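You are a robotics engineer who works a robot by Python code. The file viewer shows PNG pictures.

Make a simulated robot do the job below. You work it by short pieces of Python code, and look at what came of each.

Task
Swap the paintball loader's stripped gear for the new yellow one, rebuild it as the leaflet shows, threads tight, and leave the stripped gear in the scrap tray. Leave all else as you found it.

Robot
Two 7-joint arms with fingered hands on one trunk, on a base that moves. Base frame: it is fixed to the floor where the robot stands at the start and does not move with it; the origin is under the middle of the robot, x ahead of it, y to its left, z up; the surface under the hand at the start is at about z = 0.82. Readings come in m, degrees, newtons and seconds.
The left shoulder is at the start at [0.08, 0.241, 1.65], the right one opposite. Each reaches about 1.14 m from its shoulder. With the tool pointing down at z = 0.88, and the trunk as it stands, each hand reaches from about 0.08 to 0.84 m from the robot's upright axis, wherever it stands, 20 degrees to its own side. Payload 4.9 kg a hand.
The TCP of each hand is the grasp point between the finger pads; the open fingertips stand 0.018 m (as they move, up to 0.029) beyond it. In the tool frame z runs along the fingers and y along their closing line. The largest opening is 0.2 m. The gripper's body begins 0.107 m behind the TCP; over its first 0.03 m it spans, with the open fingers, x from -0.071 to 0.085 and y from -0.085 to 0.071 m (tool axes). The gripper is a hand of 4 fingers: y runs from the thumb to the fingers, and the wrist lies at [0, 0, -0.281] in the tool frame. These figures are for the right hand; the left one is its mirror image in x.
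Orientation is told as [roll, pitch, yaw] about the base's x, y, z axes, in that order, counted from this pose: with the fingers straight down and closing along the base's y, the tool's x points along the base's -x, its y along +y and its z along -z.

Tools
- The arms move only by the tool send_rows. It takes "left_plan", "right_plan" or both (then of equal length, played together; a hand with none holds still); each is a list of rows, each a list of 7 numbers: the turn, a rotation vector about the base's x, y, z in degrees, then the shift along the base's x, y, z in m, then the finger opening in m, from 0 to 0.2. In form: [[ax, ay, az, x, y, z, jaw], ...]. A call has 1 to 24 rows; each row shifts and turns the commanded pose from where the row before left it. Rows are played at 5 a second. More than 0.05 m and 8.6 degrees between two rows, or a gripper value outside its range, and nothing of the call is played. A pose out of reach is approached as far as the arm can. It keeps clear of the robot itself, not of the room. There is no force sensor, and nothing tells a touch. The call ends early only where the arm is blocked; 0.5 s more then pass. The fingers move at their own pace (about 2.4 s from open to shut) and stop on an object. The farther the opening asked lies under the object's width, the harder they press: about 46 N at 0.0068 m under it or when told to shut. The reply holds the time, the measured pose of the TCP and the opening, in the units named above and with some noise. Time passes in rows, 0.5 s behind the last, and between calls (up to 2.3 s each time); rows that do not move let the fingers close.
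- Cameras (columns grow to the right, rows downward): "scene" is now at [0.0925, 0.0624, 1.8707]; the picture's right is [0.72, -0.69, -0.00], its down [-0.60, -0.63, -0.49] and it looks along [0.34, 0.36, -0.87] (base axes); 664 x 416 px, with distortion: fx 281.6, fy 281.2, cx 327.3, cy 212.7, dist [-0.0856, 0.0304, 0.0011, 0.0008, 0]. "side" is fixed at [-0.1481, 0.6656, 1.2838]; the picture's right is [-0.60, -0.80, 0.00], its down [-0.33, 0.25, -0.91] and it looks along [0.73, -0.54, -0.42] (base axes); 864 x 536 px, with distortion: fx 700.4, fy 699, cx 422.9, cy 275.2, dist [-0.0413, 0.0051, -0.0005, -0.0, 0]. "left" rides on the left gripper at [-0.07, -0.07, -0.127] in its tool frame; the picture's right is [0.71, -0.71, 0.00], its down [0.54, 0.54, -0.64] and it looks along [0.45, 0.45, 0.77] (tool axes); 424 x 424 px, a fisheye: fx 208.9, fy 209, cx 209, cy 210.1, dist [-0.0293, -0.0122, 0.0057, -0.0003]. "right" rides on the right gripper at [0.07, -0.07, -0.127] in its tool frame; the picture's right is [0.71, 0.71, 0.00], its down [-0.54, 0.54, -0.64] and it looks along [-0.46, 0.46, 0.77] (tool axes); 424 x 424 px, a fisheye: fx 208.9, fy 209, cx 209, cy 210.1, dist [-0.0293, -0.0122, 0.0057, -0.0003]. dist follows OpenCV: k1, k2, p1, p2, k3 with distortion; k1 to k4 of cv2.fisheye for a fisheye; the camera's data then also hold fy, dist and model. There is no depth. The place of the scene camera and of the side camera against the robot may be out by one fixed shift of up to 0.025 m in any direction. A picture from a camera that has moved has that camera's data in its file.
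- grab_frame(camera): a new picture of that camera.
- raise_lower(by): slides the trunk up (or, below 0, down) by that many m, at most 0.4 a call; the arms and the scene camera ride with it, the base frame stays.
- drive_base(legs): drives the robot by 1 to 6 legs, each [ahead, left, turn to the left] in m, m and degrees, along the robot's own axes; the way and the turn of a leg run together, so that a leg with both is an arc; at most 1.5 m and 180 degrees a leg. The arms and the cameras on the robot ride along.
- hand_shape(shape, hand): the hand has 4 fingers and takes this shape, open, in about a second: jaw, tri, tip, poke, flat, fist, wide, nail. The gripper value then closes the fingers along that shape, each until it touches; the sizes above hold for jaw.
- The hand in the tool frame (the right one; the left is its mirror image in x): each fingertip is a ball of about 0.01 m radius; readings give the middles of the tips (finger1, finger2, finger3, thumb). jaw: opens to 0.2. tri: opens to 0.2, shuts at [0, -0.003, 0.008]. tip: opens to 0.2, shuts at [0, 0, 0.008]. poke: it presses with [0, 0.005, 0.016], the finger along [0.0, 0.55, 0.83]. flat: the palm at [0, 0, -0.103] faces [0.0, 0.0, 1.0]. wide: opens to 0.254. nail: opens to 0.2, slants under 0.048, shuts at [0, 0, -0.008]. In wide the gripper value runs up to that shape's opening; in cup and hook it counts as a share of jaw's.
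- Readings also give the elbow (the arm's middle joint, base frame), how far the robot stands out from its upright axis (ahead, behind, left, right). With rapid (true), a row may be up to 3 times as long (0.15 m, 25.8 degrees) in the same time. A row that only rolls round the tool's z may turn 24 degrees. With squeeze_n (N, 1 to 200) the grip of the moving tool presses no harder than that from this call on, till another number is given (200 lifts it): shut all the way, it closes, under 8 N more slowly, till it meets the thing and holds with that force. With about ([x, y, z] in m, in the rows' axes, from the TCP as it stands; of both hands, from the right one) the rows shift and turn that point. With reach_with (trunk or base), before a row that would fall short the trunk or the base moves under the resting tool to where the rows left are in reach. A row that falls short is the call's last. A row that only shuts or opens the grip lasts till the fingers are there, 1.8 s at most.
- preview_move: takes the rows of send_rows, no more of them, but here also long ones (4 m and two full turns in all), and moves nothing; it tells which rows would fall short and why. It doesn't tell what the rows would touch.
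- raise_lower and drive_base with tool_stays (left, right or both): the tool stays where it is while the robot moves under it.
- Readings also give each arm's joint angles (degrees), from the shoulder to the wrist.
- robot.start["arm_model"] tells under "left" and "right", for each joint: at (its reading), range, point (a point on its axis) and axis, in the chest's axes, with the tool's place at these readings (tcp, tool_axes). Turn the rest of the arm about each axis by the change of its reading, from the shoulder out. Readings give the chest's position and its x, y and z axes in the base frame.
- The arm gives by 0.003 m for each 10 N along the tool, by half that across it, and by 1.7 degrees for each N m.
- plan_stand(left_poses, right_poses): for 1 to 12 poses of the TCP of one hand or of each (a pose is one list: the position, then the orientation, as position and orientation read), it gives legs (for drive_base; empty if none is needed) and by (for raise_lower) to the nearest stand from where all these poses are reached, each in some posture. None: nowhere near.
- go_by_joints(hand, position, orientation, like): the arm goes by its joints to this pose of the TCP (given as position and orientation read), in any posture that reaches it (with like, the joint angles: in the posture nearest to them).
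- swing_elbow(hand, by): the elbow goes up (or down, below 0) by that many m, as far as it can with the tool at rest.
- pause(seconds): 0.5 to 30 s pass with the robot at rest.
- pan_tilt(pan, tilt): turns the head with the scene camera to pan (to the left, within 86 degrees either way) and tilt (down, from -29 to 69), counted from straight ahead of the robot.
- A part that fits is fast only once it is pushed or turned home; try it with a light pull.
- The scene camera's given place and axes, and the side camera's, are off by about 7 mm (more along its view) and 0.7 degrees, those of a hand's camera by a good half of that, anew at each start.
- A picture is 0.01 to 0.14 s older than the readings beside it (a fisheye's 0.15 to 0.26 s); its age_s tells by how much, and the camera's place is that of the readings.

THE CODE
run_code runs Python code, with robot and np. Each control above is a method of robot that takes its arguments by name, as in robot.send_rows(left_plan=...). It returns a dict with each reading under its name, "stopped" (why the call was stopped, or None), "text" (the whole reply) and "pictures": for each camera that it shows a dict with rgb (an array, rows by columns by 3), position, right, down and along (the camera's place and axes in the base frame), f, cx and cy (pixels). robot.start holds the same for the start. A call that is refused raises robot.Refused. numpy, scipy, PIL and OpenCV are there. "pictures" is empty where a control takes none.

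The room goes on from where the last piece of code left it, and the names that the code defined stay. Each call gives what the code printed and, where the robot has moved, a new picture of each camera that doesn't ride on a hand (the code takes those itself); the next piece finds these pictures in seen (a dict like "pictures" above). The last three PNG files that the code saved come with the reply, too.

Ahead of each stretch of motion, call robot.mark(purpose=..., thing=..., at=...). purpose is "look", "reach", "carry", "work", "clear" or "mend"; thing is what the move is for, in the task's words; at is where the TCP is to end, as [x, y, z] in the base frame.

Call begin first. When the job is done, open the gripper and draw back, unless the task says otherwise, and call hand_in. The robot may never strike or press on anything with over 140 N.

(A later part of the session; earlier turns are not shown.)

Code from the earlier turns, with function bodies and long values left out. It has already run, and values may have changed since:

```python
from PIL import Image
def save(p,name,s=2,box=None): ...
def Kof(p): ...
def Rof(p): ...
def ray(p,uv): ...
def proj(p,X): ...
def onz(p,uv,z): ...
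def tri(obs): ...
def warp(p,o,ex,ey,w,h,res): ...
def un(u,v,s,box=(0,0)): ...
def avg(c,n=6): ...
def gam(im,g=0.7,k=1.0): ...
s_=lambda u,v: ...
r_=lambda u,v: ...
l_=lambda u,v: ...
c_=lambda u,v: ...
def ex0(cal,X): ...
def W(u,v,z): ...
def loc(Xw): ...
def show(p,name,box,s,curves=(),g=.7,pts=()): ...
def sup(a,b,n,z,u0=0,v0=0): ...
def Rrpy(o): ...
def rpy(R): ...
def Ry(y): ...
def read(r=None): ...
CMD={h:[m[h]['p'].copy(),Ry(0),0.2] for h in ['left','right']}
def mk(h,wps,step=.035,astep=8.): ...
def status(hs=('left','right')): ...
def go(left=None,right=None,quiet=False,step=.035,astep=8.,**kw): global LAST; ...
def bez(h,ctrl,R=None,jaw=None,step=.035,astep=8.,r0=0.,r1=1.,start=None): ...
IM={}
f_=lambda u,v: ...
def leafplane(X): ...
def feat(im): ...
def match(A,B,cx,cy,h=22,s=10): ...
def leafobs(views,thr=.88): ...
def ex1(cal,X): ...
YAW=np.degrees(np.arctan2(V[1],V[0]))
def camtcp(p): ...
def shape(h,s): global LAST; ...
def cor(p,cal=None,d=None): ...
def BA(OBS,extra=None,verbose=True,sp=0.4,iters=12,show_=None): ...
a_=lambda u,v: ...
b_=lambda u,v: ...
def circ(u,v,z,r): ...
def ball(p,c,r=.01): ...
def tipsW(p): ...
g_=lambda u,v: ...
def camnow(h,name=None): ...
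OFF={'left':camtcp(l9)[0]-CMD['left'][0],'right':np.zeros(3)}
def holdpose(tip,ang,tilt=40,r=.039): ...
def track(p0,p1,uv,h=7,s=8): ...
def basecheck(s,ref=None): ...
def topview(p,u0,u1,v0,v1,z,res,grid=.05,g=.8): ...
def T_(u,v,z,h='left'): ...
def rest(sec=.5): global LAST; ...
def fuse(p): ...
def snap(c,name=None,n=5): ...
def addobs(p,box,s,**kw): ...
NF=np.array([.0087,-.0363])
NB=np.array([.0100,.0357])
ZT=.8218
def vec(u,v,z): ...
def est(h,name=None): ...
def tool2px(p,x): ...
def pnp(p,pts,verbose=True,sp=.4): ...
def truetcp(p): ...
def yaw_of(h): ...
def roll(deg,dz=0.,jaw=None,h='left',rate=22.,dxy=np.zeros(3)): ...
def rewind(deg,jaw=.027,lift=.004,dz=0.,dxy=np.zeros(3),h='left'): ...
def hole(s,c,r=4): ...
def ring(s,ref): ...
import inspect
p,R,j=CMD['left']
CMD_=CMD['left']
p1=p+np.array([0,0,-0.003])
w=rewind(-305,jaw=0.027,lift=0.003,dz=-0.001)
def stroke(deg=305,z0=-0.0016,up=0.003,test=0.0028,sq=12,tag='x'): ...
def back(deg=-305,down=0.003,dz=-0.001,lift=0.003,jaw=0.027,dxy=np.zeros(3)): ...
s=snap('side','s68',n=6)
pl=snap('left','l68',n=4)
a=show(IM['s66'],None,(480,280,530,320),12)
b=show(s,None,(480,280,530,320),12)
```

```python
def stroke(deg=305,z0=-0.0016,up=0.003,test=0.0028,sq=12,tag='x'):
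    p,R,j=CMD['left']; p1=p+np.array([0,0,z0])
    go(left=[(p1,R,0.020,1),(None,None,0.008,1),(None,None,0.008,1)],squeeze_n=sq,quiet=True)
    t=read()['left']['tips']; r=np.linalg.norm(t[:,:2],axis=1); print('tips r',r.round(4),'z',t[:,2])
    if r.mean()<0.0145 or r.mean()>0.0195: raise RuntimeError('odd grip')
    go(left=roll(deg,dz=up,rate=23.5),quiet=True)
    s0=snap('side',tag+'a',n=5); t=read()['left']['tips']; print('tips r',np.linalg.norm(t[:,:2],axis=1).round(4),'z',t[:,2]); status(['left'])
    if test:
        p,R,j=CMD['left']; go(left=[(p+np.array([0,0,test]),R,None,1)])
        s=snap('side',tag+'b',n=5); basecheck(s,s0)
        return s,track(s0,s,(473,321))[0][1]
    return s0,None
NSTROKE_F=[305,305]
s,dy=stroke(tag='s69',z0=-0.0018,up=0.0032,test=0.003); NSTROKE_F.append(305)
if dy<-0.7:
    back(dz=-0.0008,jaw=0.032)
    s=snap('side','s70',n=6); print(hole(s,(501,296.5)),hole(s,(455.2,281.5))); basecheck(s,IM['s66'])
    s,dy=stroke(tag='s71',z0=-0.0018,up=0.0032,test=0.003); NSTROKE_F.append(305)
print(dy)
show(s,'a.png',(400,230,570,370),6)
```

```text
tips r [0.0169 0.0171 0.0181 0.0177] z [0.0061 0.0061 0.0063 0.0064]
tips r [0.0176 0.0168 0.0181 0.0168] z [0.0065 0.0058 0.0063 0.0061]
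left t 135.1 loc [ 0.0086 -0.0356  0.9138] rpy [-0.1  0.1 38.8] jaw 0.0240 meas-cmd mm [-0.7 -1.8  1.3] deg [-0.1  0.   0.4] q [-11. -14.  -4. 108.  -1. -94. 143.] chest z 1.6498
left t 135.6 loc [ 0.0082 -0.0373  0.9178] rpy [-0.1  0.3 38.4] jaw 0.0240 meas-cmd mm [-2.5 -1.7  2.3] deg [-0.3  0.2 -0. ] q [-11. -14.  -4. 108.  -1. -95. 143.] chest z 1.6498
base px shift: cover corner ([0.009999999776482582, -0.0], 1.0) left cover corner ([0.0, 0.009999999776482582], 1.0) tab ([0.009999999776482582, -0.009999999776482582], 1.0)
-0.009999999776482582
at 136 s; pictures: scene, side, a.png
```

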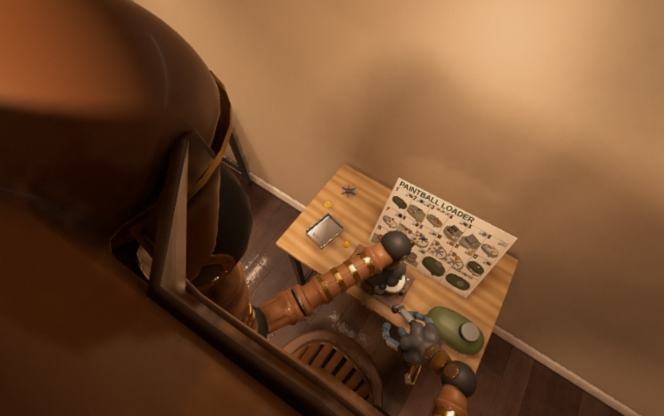

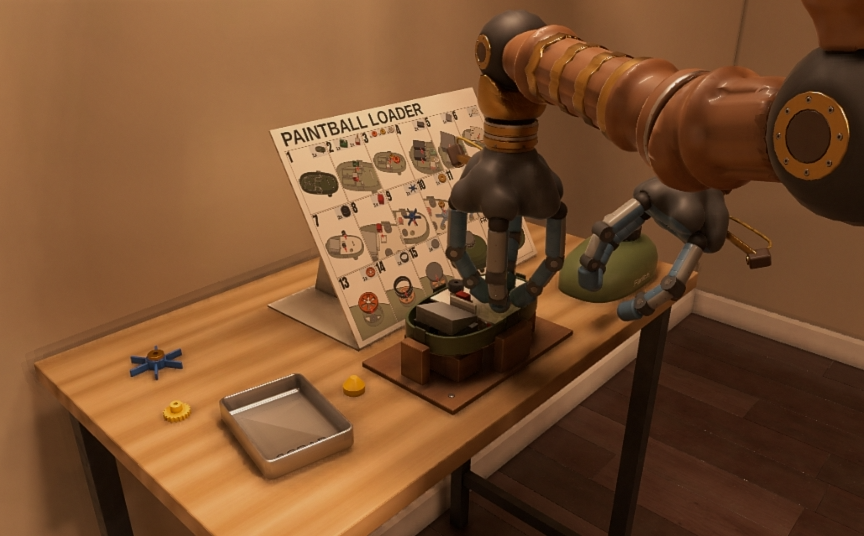

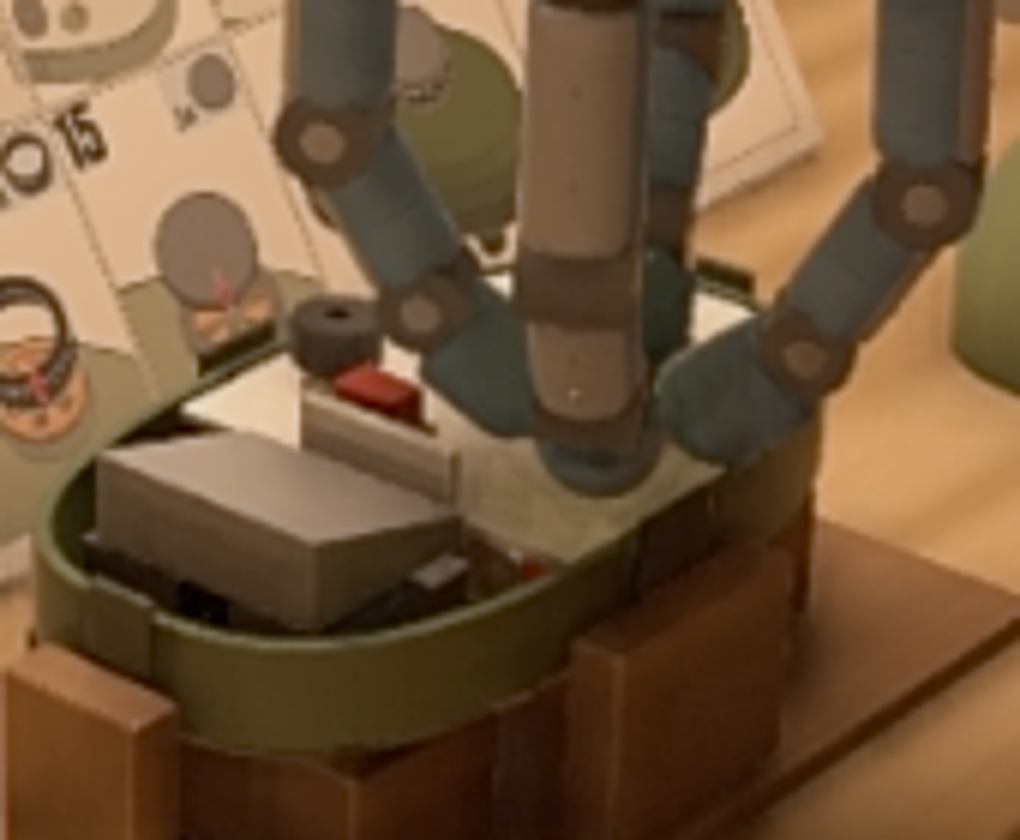

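```python
FRONT_FREE=[CMD['left'][0].copy(),CMD['left'][1].copy()]; print(loc(FRONT_FREE[0]))
NF_PARK=T_(-0.172,-0.025,0.8433); NF_PARK[2]=0.8428
robot.mark(purpose='carry',thing='front thumb nut',at=list(NF_PARK))
p,R,j=CMD['left']
go(left=[(p+np.array([0,0,0.007]),R,None,1),(p+np.array([0,0,0.018]),R,None,1)])
s=snap('side','s72',n=5); pl=snap('left','l72',n=4)
print(read()['left']['tips']); basecheck(s,IM['s69b'])
show(s,'a.png',(440,240,560,340),8)
show(pl,'b.png',(130,120,280,270),6)
```

```text
[ 0.007  -0.0346  0.9155]
left t 136.5 loc [ 0.0097 -0.0362  0.9346] rpy [-0.1  0.2 38.4] jaw 0.0245 meas-cmd mm [-1.1 -3.   1.1] deg [-0.2  0.1 -0. ] q [-11. -14.  -4. 111.  -1. -97. 143.] chest z 1.6498
[[-0.0174 -0.0008  0.0061]
 [ 0.0013  0.0167  0.0058]
 [ 0.0181  0.0003  0.0063]
 [-0.0005 -0.0168  0.0061]]
base px shift: cover corner ([-0.0, -0.0], 1.0) left cover corner ([-0.0, -0.0], 1.0) tab ([0.019999999552965164, 0.0], 0.99)
at 136 s; pictures: scene, side, a.png, b.png
```

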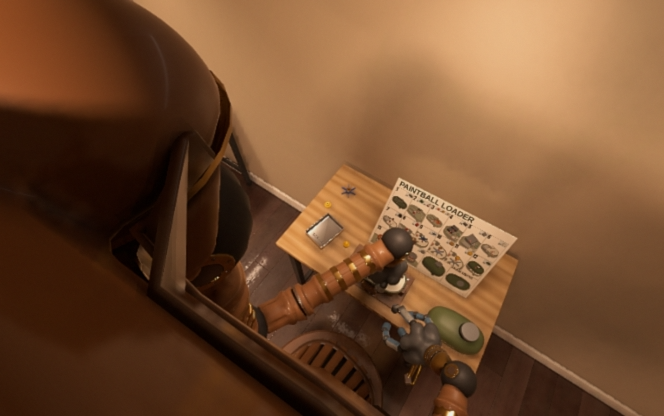

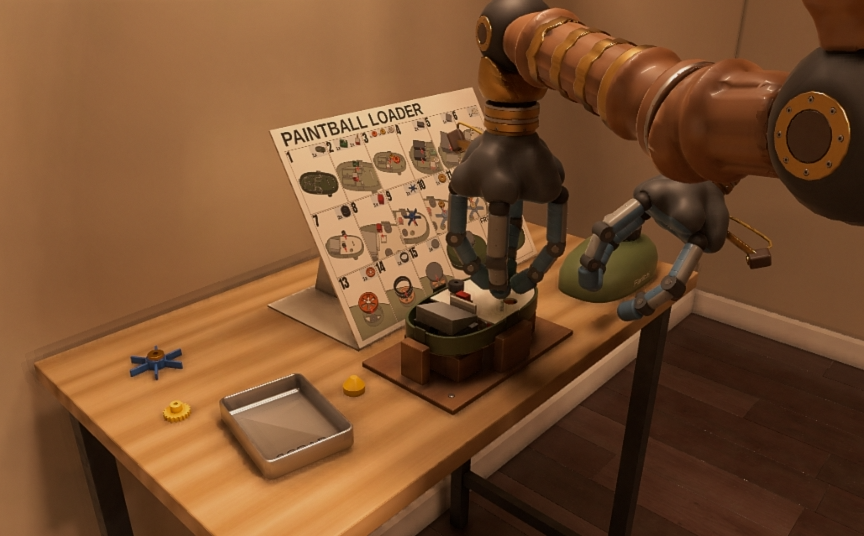

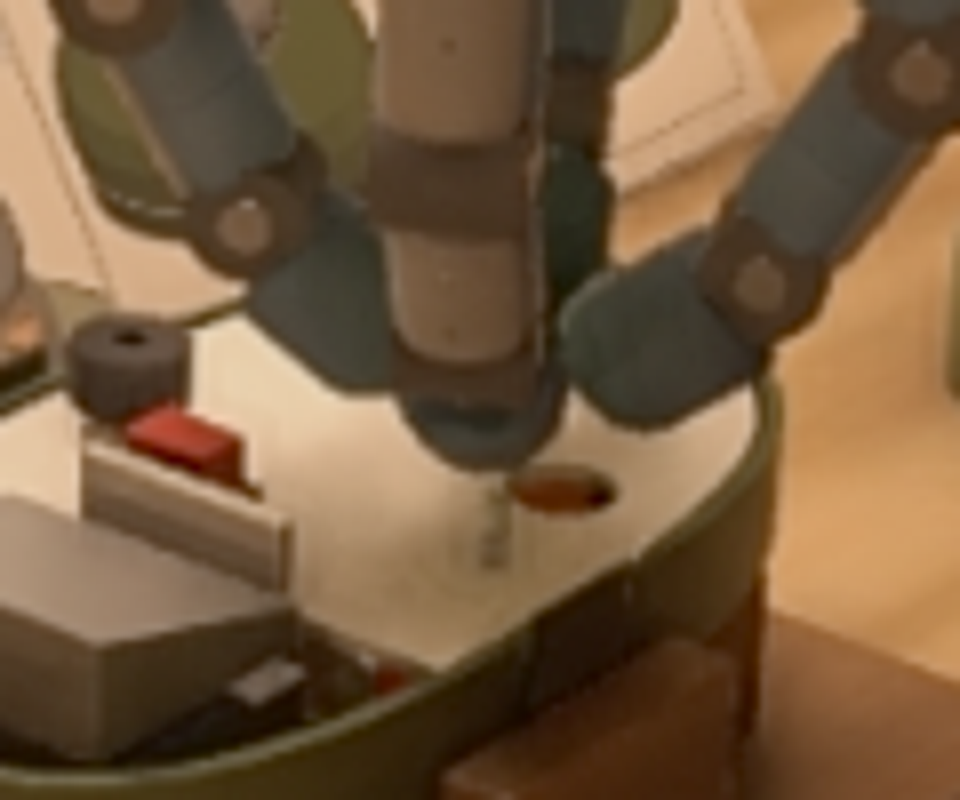

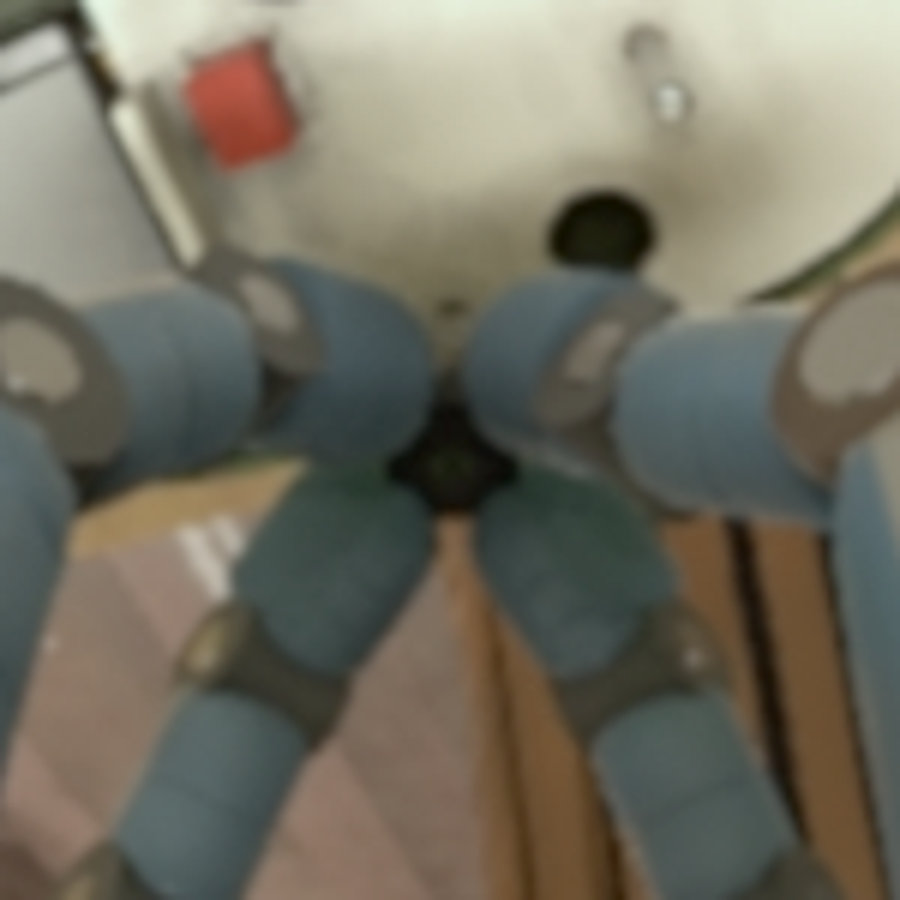

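```python
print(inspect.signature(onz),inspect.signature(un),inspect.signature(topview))
q=cor(s)
for nm,uv,z in [('tray right-front rim',(353,430),0.845),('tray right-back rim',(299,375),0.845),('tray left-back',(219,398),0.845),('tray left-front',(267,463),0.845),('block top a',(401,341),0.873),('block b',(414,338),0.873),('block c',(429,349),0.873),('block d',(418,352),0.873),('cone',(353.5,391),ZT)]:
    print(nm,loc(onz(q,np.array(uv,float),z)))
STUD_F_px=un(495,562,8,(440,240,560,340)); print(STUD_F_px, loc(onz(q,np.array(STUD_F_px),0.8878)))
show(s,'a.png',(200,300,480,500),4,curves=[circ(-0.170,-0.025,ZT,0.0095),circ(-0.175,-0.078,ZT,0.0095)])
```

```text
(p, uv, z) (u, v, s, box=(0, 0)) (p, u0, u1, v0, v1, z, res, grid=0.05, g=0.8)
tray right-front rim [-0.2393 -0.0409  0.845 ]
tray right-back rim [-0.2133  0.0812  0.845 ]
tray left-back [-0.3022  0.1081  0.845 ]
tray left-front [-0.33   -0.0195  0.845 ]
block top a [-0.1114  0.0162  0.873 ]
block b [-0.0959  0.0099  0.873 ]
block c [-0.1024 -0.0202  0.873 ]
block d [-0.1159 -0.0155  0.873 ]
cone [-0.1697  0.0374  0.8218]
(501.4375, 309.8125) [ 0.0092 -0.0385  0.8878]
at 136 s; pictures: a.png
```

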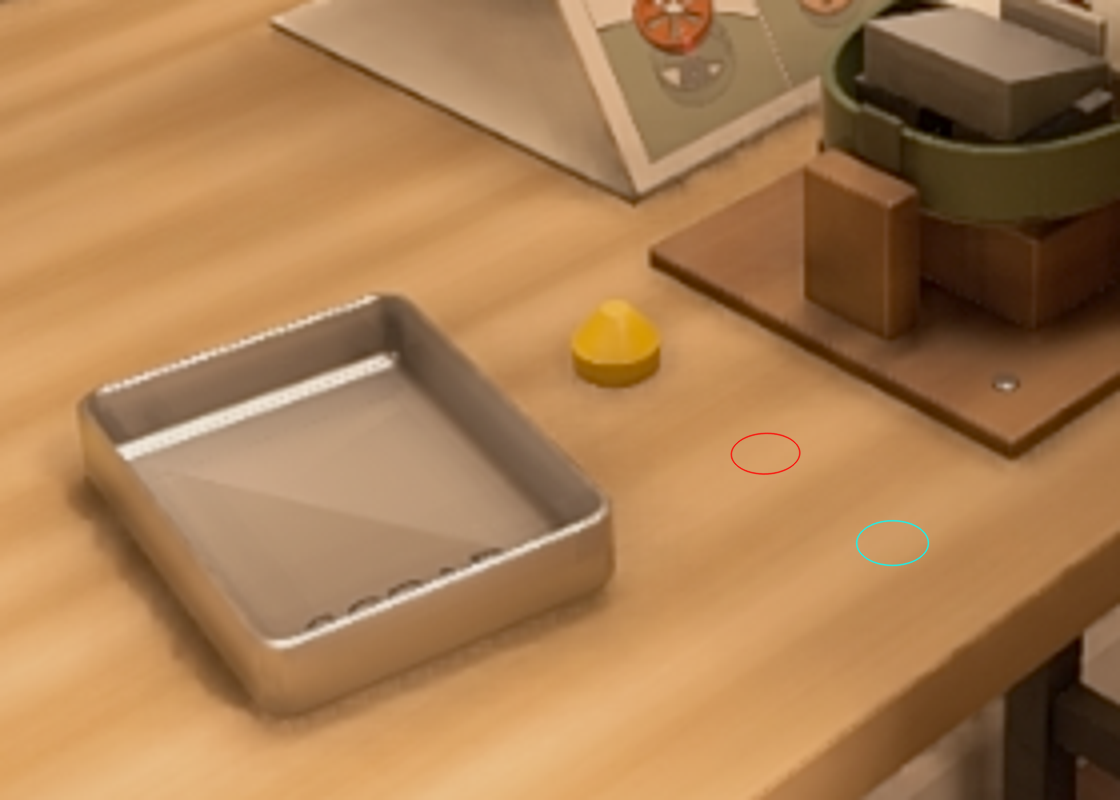

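```python
NF_PARK=T_(-0.176,-0.025,0.8433); NF_PARK[2]=0.8428
robot.mark(purpose='carry',thing='front thumb nut',at=list(NF_PARK))
up=np.array([0,0,1.])
w=bez('left',[T_(-0.08,-0.035,0.955),T_(-0.19,-0.025,0.975),T_(-0.178,-0.025,0.92),NF_PARK+up*0.010],YAW-45,None,r1=0.75)
print(len(w)); print(np.array([loc(a[0]) for a in w]))
go(left=w+[(NF_PARK+up*0.003,None,None,1),(NF_PARK,None,None,1)])
s=snap('side','s73',n=5); pl=snap('left','l73',n=4)
print(read()['left']['tips'])
show(s,'a.png',(330,350,450,450),8,curves=[circ(-0.176,-0.025,ZT,0.0095)])
```

```text
16
[[-0.0024 -0.0344  0.9355]
 [-0.0145 -0.034   0.9381]
 [-0.0289 -0.0335  0.9409]
 [-0.0452 -0.0328  0.9439]
 [-0.063  -0.0319  0.9467]
 [-0.0821 -0.0308  0.949 ]
 [-0.1021 -0.0295  0.9503]
 [-0.1224 -0.0281  0.9498]
 [-0.1424 -0.0265  0.9463]
 [-0.1604 -0.025   0.9378]
 [-0.1726 -0.0238  0.9232]
 [-0.1779 -0.0232  0.9059]
 [-0.1793 -0.0229  0.8894]
 [-0.1792 -0.0228  0.8748]
 [-0.1788 -0.0228  0.8625]
 [-0.1784 -0.0228  0.8528]]
left t 140.3 loc [-0.1763 -0.0254  0.8428] rpy [  0.1   0.2 -34.4] jaw 0.0246 meas-cmd mm [-2.2 -2.5  0. ] deg [0.2 0.1 0.2] q [-19. -18.  24. 100.   7. -84.  51.] chest z 1.6491
[[-0.0174 -0.0008  0.0061]
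 [-0.0002  0.017   0.0064]
 [ 0.0181  0.0003  0.0063]
 [-0.0005 -0.0168  0.0061]]
at 140 s; pictures: scene, side, a.png
```

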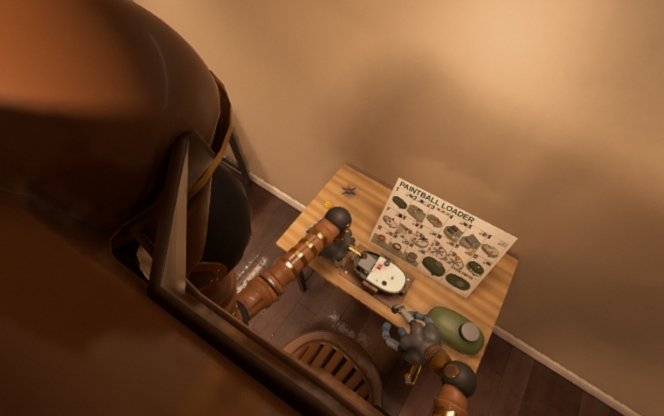

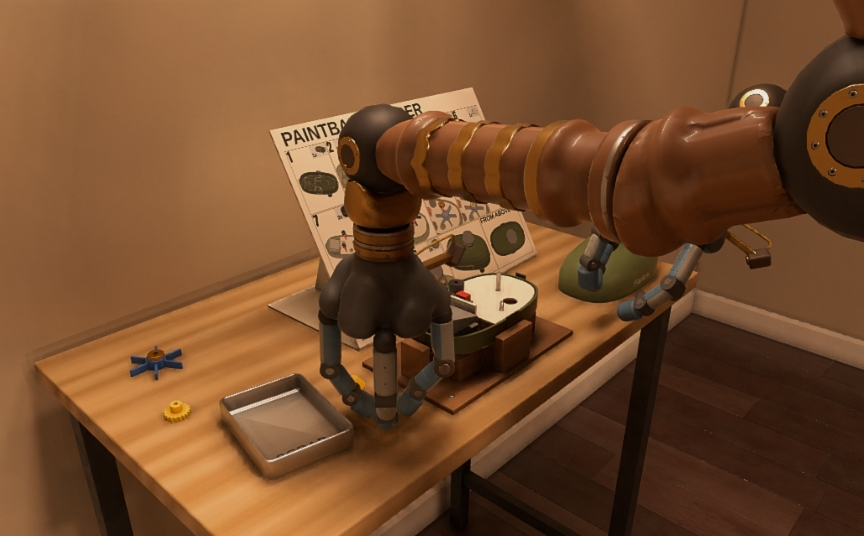

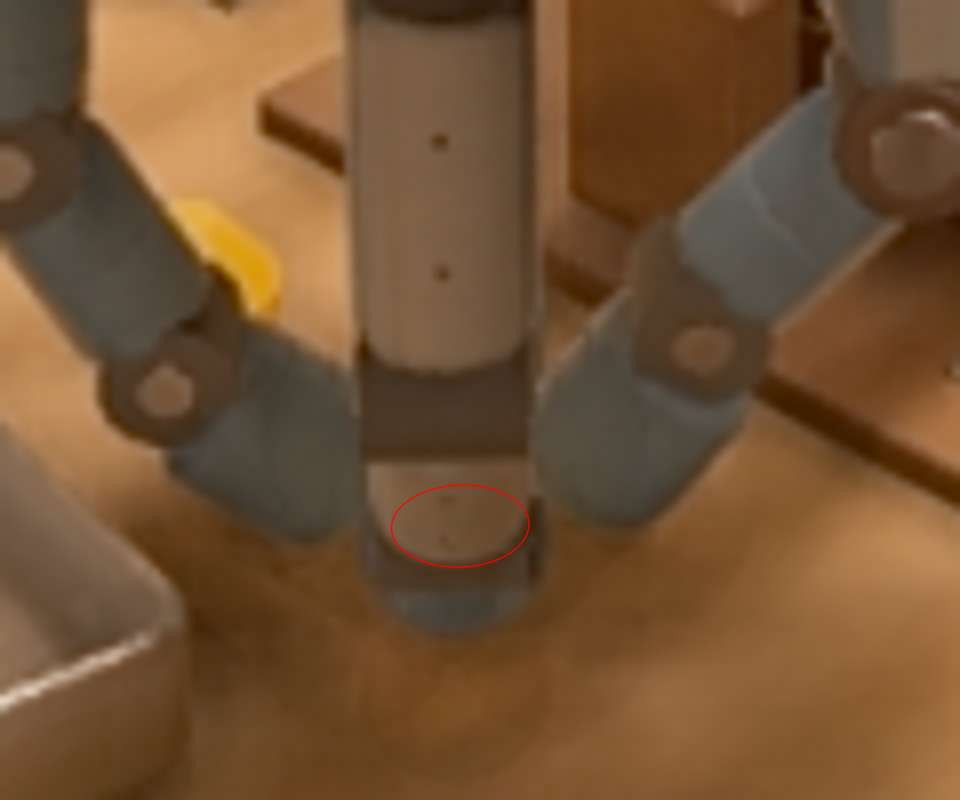

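```python
for k in ['l20','l21','l22','l23','l24','l25','l26','l27','l28']:
    p=IM[k]; a,R=camtcp(p); print(k,loc(a),rpy(R).round(0),p['rd']['tips'].round(4).tolist(),p['rd'].get('jaw'))
```

```text
l20 [ 0.0505 -0.0019  0.9508] [ -0.   0. -79.] [[-0.1401, 0.0003, -0.0088], [-0.0003, 0.027, -0.0069], [0.1441, 0.0003, -0.0118], [-0.0007, -0.0279, -0.0089]] 0.0359
l21 [ 0.0497 -0.0012  0.8987] [ -0.   0. -79.] [[-0.1416, 0.0001, -0.0086], [0.0, 0.0279, -0.0085], [0.1447, -0.0005, -0.0116], [-0.0007, -0.0279, -0.0089]] 0.0364
l22 [ 0.049 -0.001  0.898] [ -0.   0. -79.] [[-0.134, 0.0001, -0.0026], [-0.0011, 0.0196, -0.0094], [0.1372, 0.0005, -0.0054], [0.0004, -0.0196, -0.0083]] 0.0213
l23 [ 0.0492 -0.0001  0.9004] [ -0.   0. -79.] [[-0.1244, 0.0003, 0.0027], [-0.0007, 0.0203, -0.0086], [0.1367, 0.0005, -0.0053], [0.0004, -0.0196, -0.0083]] 0.0196
l24 [0.0498 0.0003 0.9516] [ -0.   0. -79.] [[-0.1324, 0.0002, -0.001], [0.0011, 0.0197, -0.0084], [0.1286, -0.0004, 0.0009], [0.0004, -0.0196, -0.0083]] 0.0186
l25 [-0.3011  0.2607  0.8339] [ -0.   0. -79.] [[-0.1245, -0.0001, 0.0034], [-0.0001, 0.0189, -0.0076], [0.1166, -0.0006, 0.0062], [-0.0003, -0.0179, -0.0068]] 0.018
l26 [-0.3005  0.2607  0.8317] [ -0.   0. -79.] [[-0.1352, -0.0001, -0.0049], [-0.0001, 0.0189, -0.0076], [0.1276, -0.0003, 0.0013], [-0.0003, -0.0179, -0.0068]] 0.0182
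l27 [-0.3009  0.2607  0.8823] [ -0.   0. -79.] [[-0.1462, -0.0009, -0.0135], [-0.0003, 0.0288, -0.0073], [0.1374, 0.0004, -0.0062], [-0.0002, -0.029, -0.0081]] 0.0385
l28 [ 0.0108 -0.0377  0.9463] [ 0. -0. 91.] [[-0.0281, -0.0002, 0.0081], [-0.0005, 0.0284, 0.0081], [0.0271, 0.0002, 0.0082], [0.0005, -0.0279, 0.008]] 0.0359
at 140 s; pictures: none, as the robot has not moved
```

```python
a=show(IM['s20'],None,(430,170,590,300),4); b=show(IM['s22'],None,(430,200,590,330),4)
c=show(IM['s25'],None,(80,270,240,400),4); d=show(IM['s27'],None,(80,250,240,380),4)
Image.fromarray(np.vstack([np.hstack([a,b]),np.hstack([c,d])])).save('a.png')
```

```text
at 140 s; pictures: a.png
```

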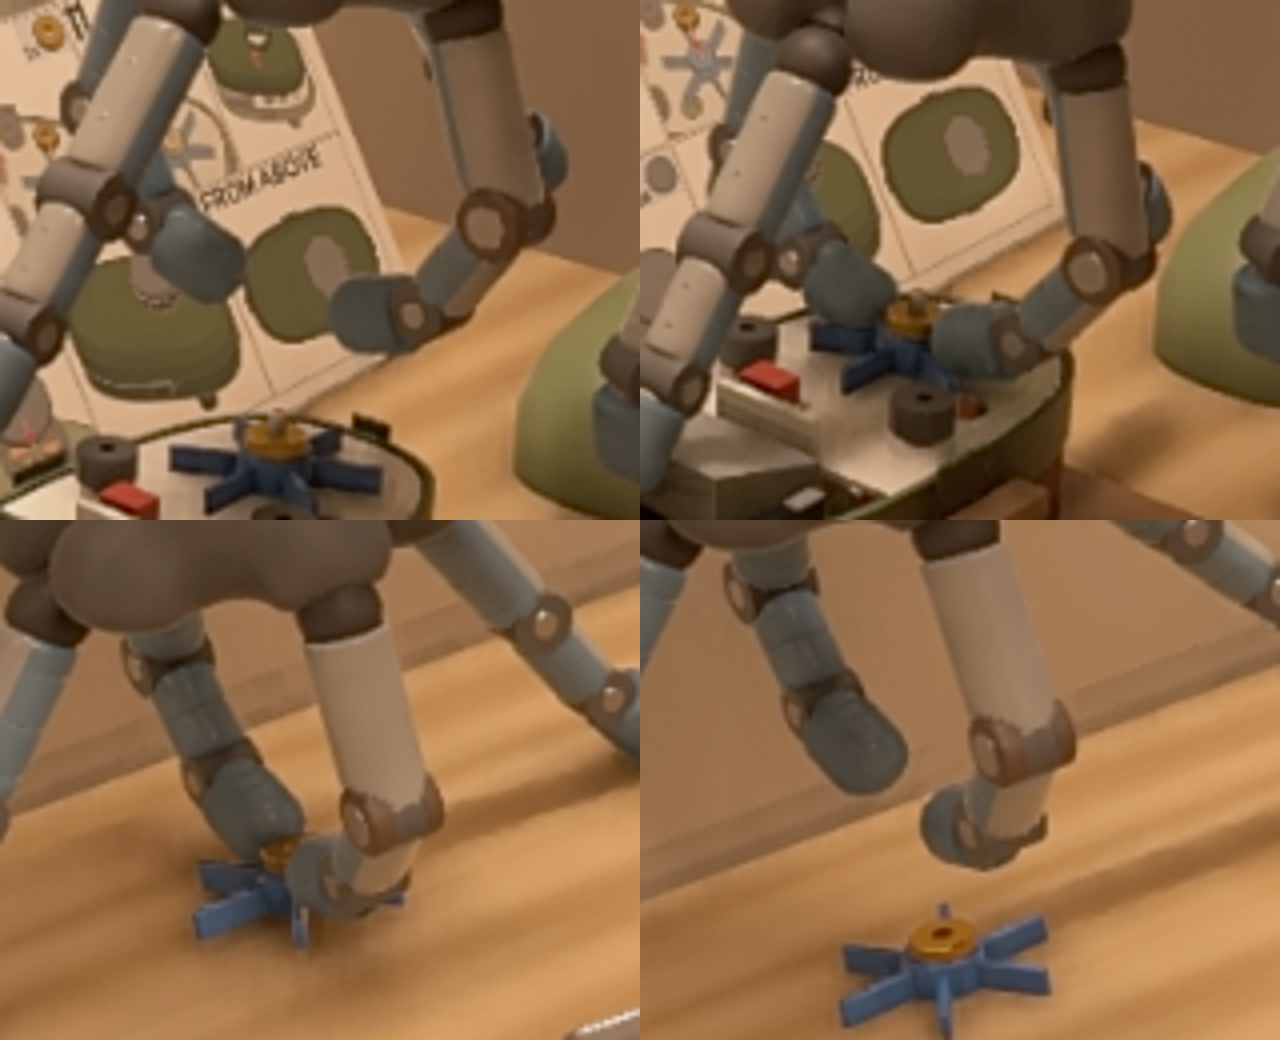

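```python
tgt=T_(-0.15,-0.02,0.955)
robot.mark(purpose='clear',thing='front thumb nut',at=list(tgt))
p,R,j=CMD['left']; up=np.array([0,0,1.])
go(left=[(p+up*0.001,R,0.032,1),(p+up*0.002,R,0.034,1),(p+up*0.012,R,0.036,1)],quiet=True)
w=bez('left',[p+up*0.09,tgt],YAW-60,0.06,r0=0.4)
go(left=w)
s=snap('side','s74',n=5); pl=snap('left','l74',n=4)
show(s,'a.png',(330,350,450,450),8,curves=[circ(-0.176,-0.025,ZT,0.0095),circ(-0.176,-0.025,ZT+0.0147,0.0095)])
show(pl,'b.png',(60,60,360,360),3,curves=[circ(-0.176,-0.025,ZT+0.0147,0.0095)])
```

```text
left t 142.8 loc [-0.152  -0.0181  0.9532] rpy [  0.1   0.3 -49.7] jaw 0.0609 meas-cmd mm [-0.2 -0.5  0.2] deg [ 0.3  0.1 -0.1] q [-23. -18.  26. 115.   8. -99.  40.] chest z 1.649
at 143 s; pictures: scene, side, a.png, b.png
```

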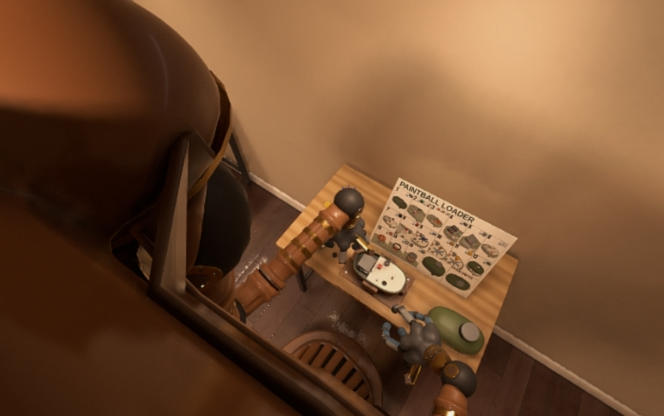

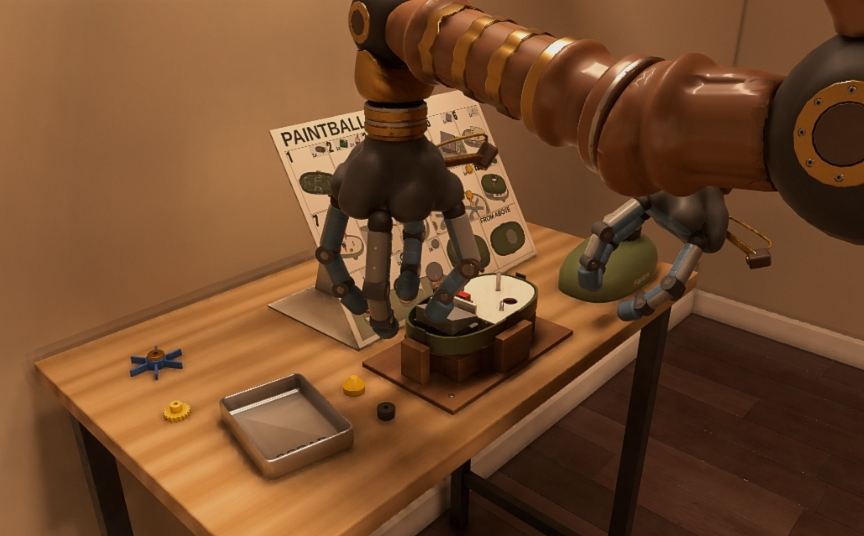

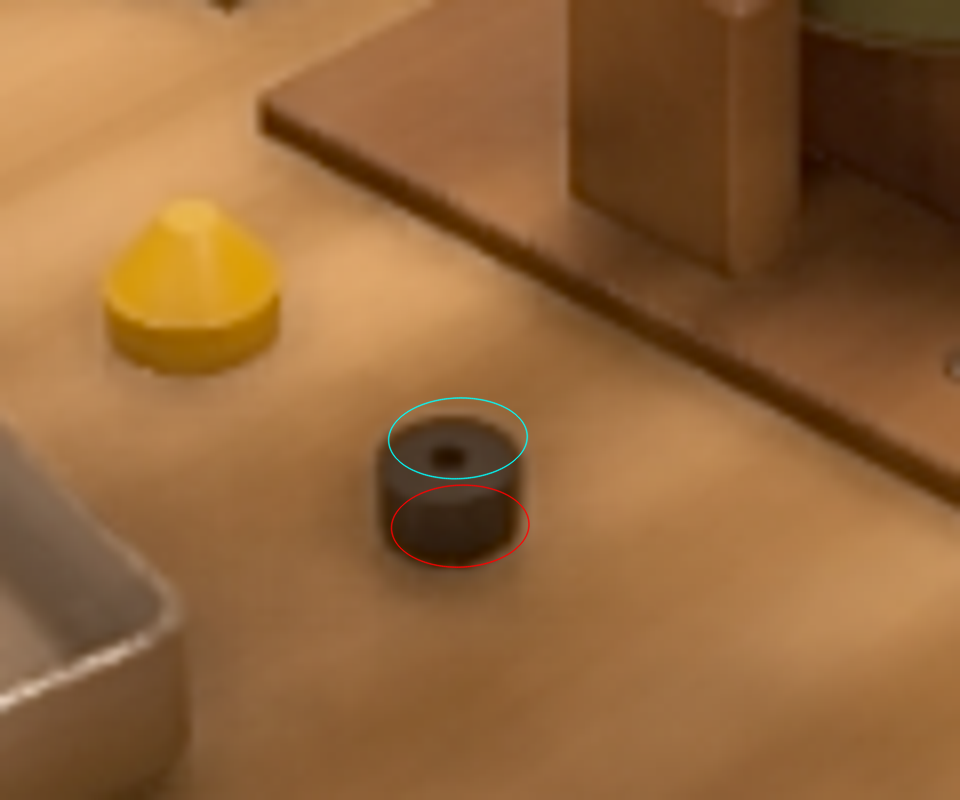

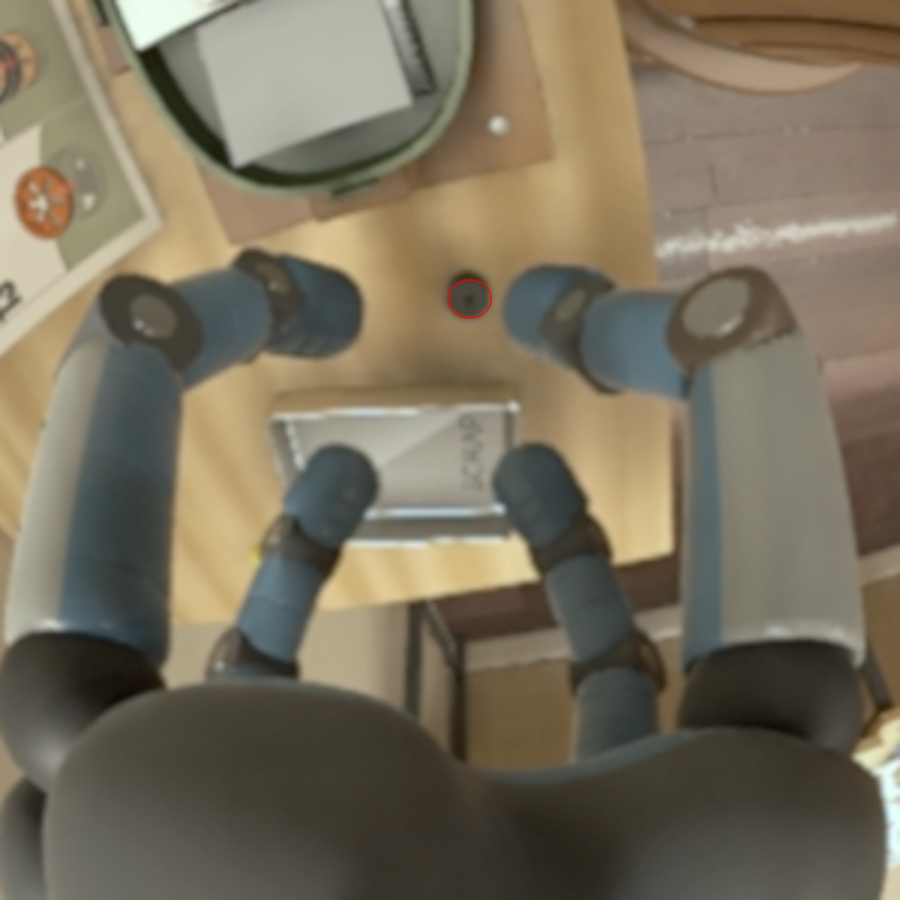

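```python
c1=hole(s,un(449,457,8,(330,350))); c2=np.array(un(469,299,3,(60,60))); print(c1,c2)
r=tri([(cor(s),c1),(cor(pl),c2)]); print(r)
try: print(loc(r[0] if isinstance(r,tuple) else r))
except Exception as e: print(e)
show(pl,'b.png',(196,139,236,179),20,curves=[circ(-0.176,-0.025,ZT+0.0147,0.010),circ(-0.176,-0.025,ZT,0.010)])
show(s,'a.png',(366,392,406,432),20)
```

```text
[385.522  406.8016] [216.     159.3333]
(array([0.395 , 0.3295, 0.8336]), [0.0, 0.0])
[-0.1775 -0.0246  0.8336]
at 143 s; pictures: b.png, a.png
```

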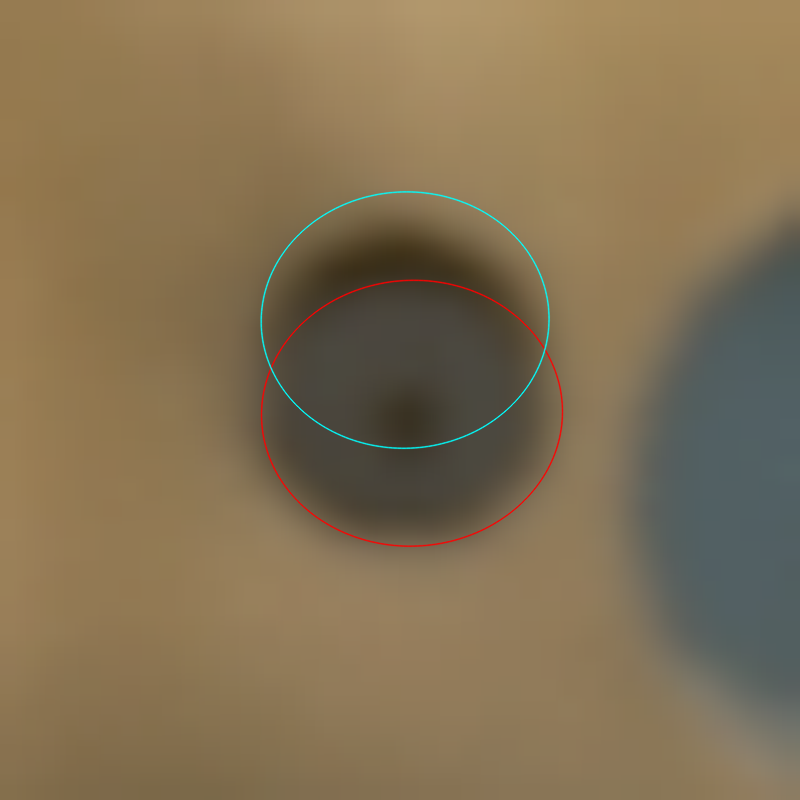

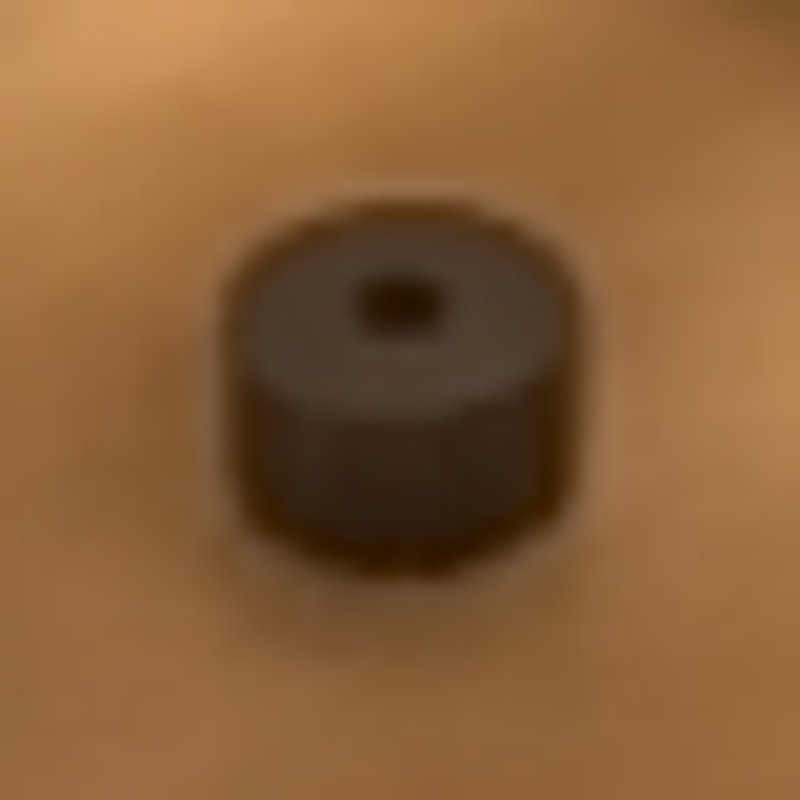

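```python
NF_AT=np.array([-0.1775,-0.0246]); NUT_H=0.0118
OFF['left']=vec(.0020,-.0015,.0005)
tgt=T_(NB[0],NB[1]-0.001,0.93)
robot.mark(purpose='reach',thing='back thumb nut',at=list(W(NB[0],NB[1],0.899)))
shape('left','nail'); CMD['left'][2]=0.2
w=bez('left',[T_(-0.05,0.0,0.965),T_(NB[0],NB[1]-0.001,0.96),tgt],YAW-88,0.036,step=0.022,r1=0.7)
w=[(a[0],a[1],0.036,1) for a in w]
print(len(w))
go(left=w+[(None,None,None,1)])
s=snap('side','s75',n=5); pl=snap('left','l75',n=4)
print(read()['left']['tips']); print(hole(s,(457,282)))
show(s,'a.png',(400,200,560,340),6)
show(pl,'b.png',(110,90,310,290),4,curves=[circ(NB[0],NB[1],0.9025,0.010)])
```

```text
[[-0.1364 -0.0005 -0.0046]
 [-0.0001  0.1082  0.0091]
 [ 0.1365  0.0001 -0.0057]
 [ 0.0001 -0.1095  0.0084]] 0.1914
11
left t 146.8 loc [0.0086 0.0351 0.9307] rpy [ -0.3   0.  -77.4] jaw 0.0447 meas-cmd mm [-1.  -0.8  1.2] deg [-0.1  0.3  0.2] q [-32.  -6.  19. 103.   2. -98.  26.] chest z 1.6495
[[-0.1416  0.0001 -0.0091]
 [-0.0005  0.0275 -0.0089]
 [ 0.1419  0.0003 -0.0091]
 [-0.0002 -0.0324 -0.0032]]
[455.6128 281.6585]
at 147 s; pictures: scene, side, a.png, b.png
```

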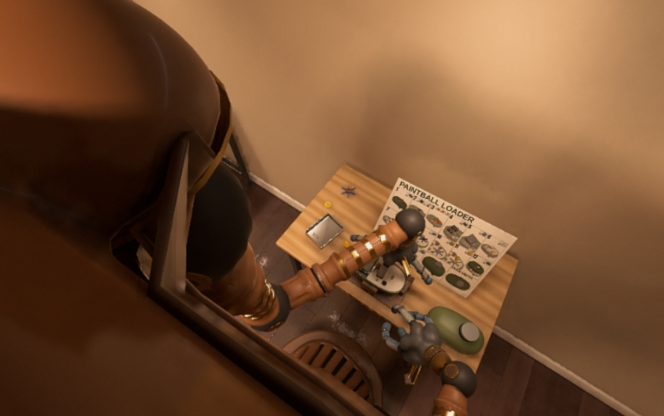

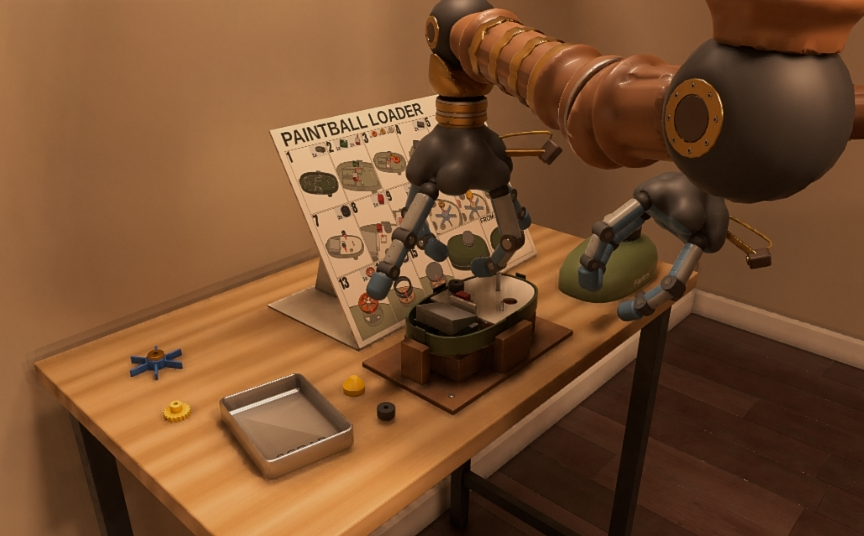

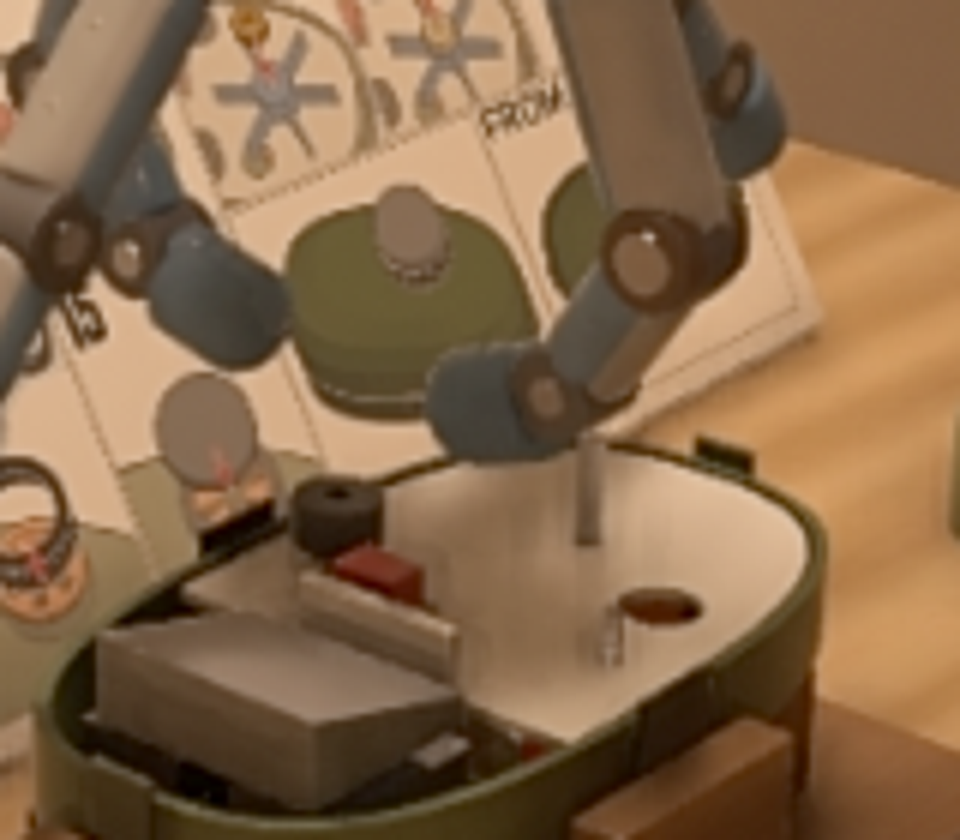

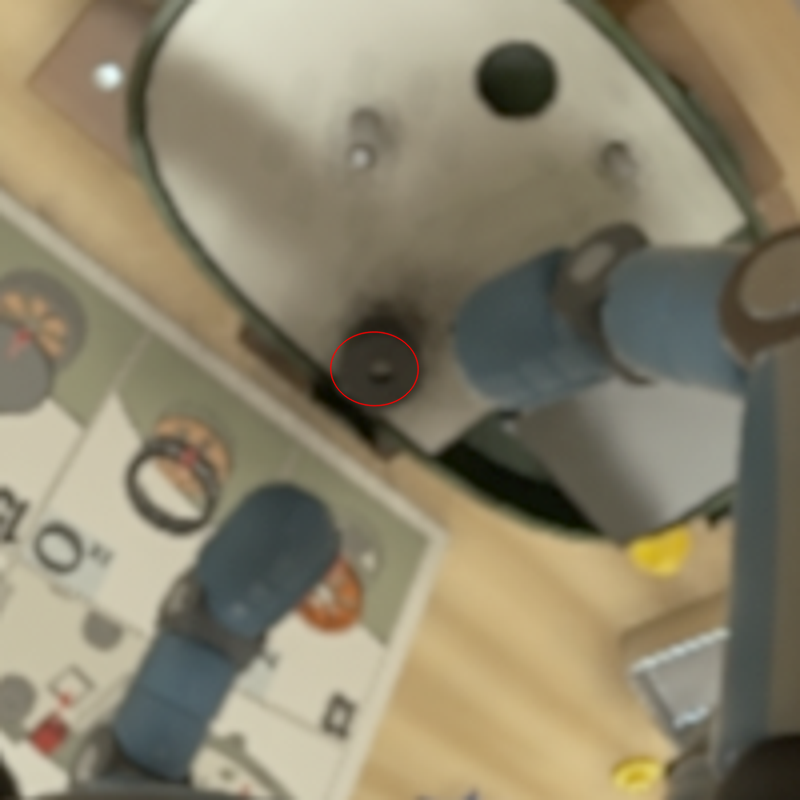

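```python
p,R,j=CMD['left']; p1=p+vec(0.0004,0.0001,0); p1[2]=0.8987
go(left=[(p1+up*0.012,YAW-93,0.034,1),(p1+up*0.003,YAW-96,0.034,1),(p1,None,0.034,1)],quiet=True)
print(read()['left']['tips']); status(['left'])
go(left=[(None,None,0.006,1),(None,None,0.006,2)],squeeze_n=30)
s=snap('side','s76',n=5); pl=snap('left','l76',n=4)
print(read()['left']['tips']); basecheck(s,IM['s72'])
show(s,'a.png',(400,220,560,340),6)
show(pl,'b.png',(130,120,280,270),6,curves=[circ(NB[0],NB[1],0.9025,0.010)])
```

```text
[[-0.1434 -0.0007 -0.0099]
 [-0.0004  0.0273 -0.0073]
 [ 0.1454 -0.0006 -0.0127]
 [ 0.0006 -0.0273 -0.0083]]
left t 148.1 loc [0.0102 0.0361 0.8996] rpy [  0.2   0.  -85.4] jaw 0.0343 meas-cmd mm [ 0.1 -1.8  0.9] deg [ 0.  -0.2  0.2] q [-33.  -6.  19.  98.   2. -93.  19.] chest z 1.6495
left t 149.6 loc [0.0111 0.0352 0.9019] rpy [  0.2   0.  -85.3] jaw 0.0165 meas-cmd mm [-0.6 -2.8  3.2] deg [ 0.  -0.2  0.3] q [-33.  -6.  19.  99.   2. -93.  19.] chest z 1.6495
[[-0.1349 -0.0004 -0.0045]
 [ 0.0004  0.0173 -0.0086]
 [ 0.1349  0.0003 -0.0033]
 [-0.0005 -0.0174 -0.0093]]
base px shift: cover corner ([-0.10999999940395355, 0.009999999776482582], 1.0) left cover corner ([-0.7300000190734863, -0.009999999776482582], 0.96) tab ([-0.07000000029802322, -0.17000000178813934], 0.98)
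at 150 s; pictures: scene, side, a.png, b.png
```

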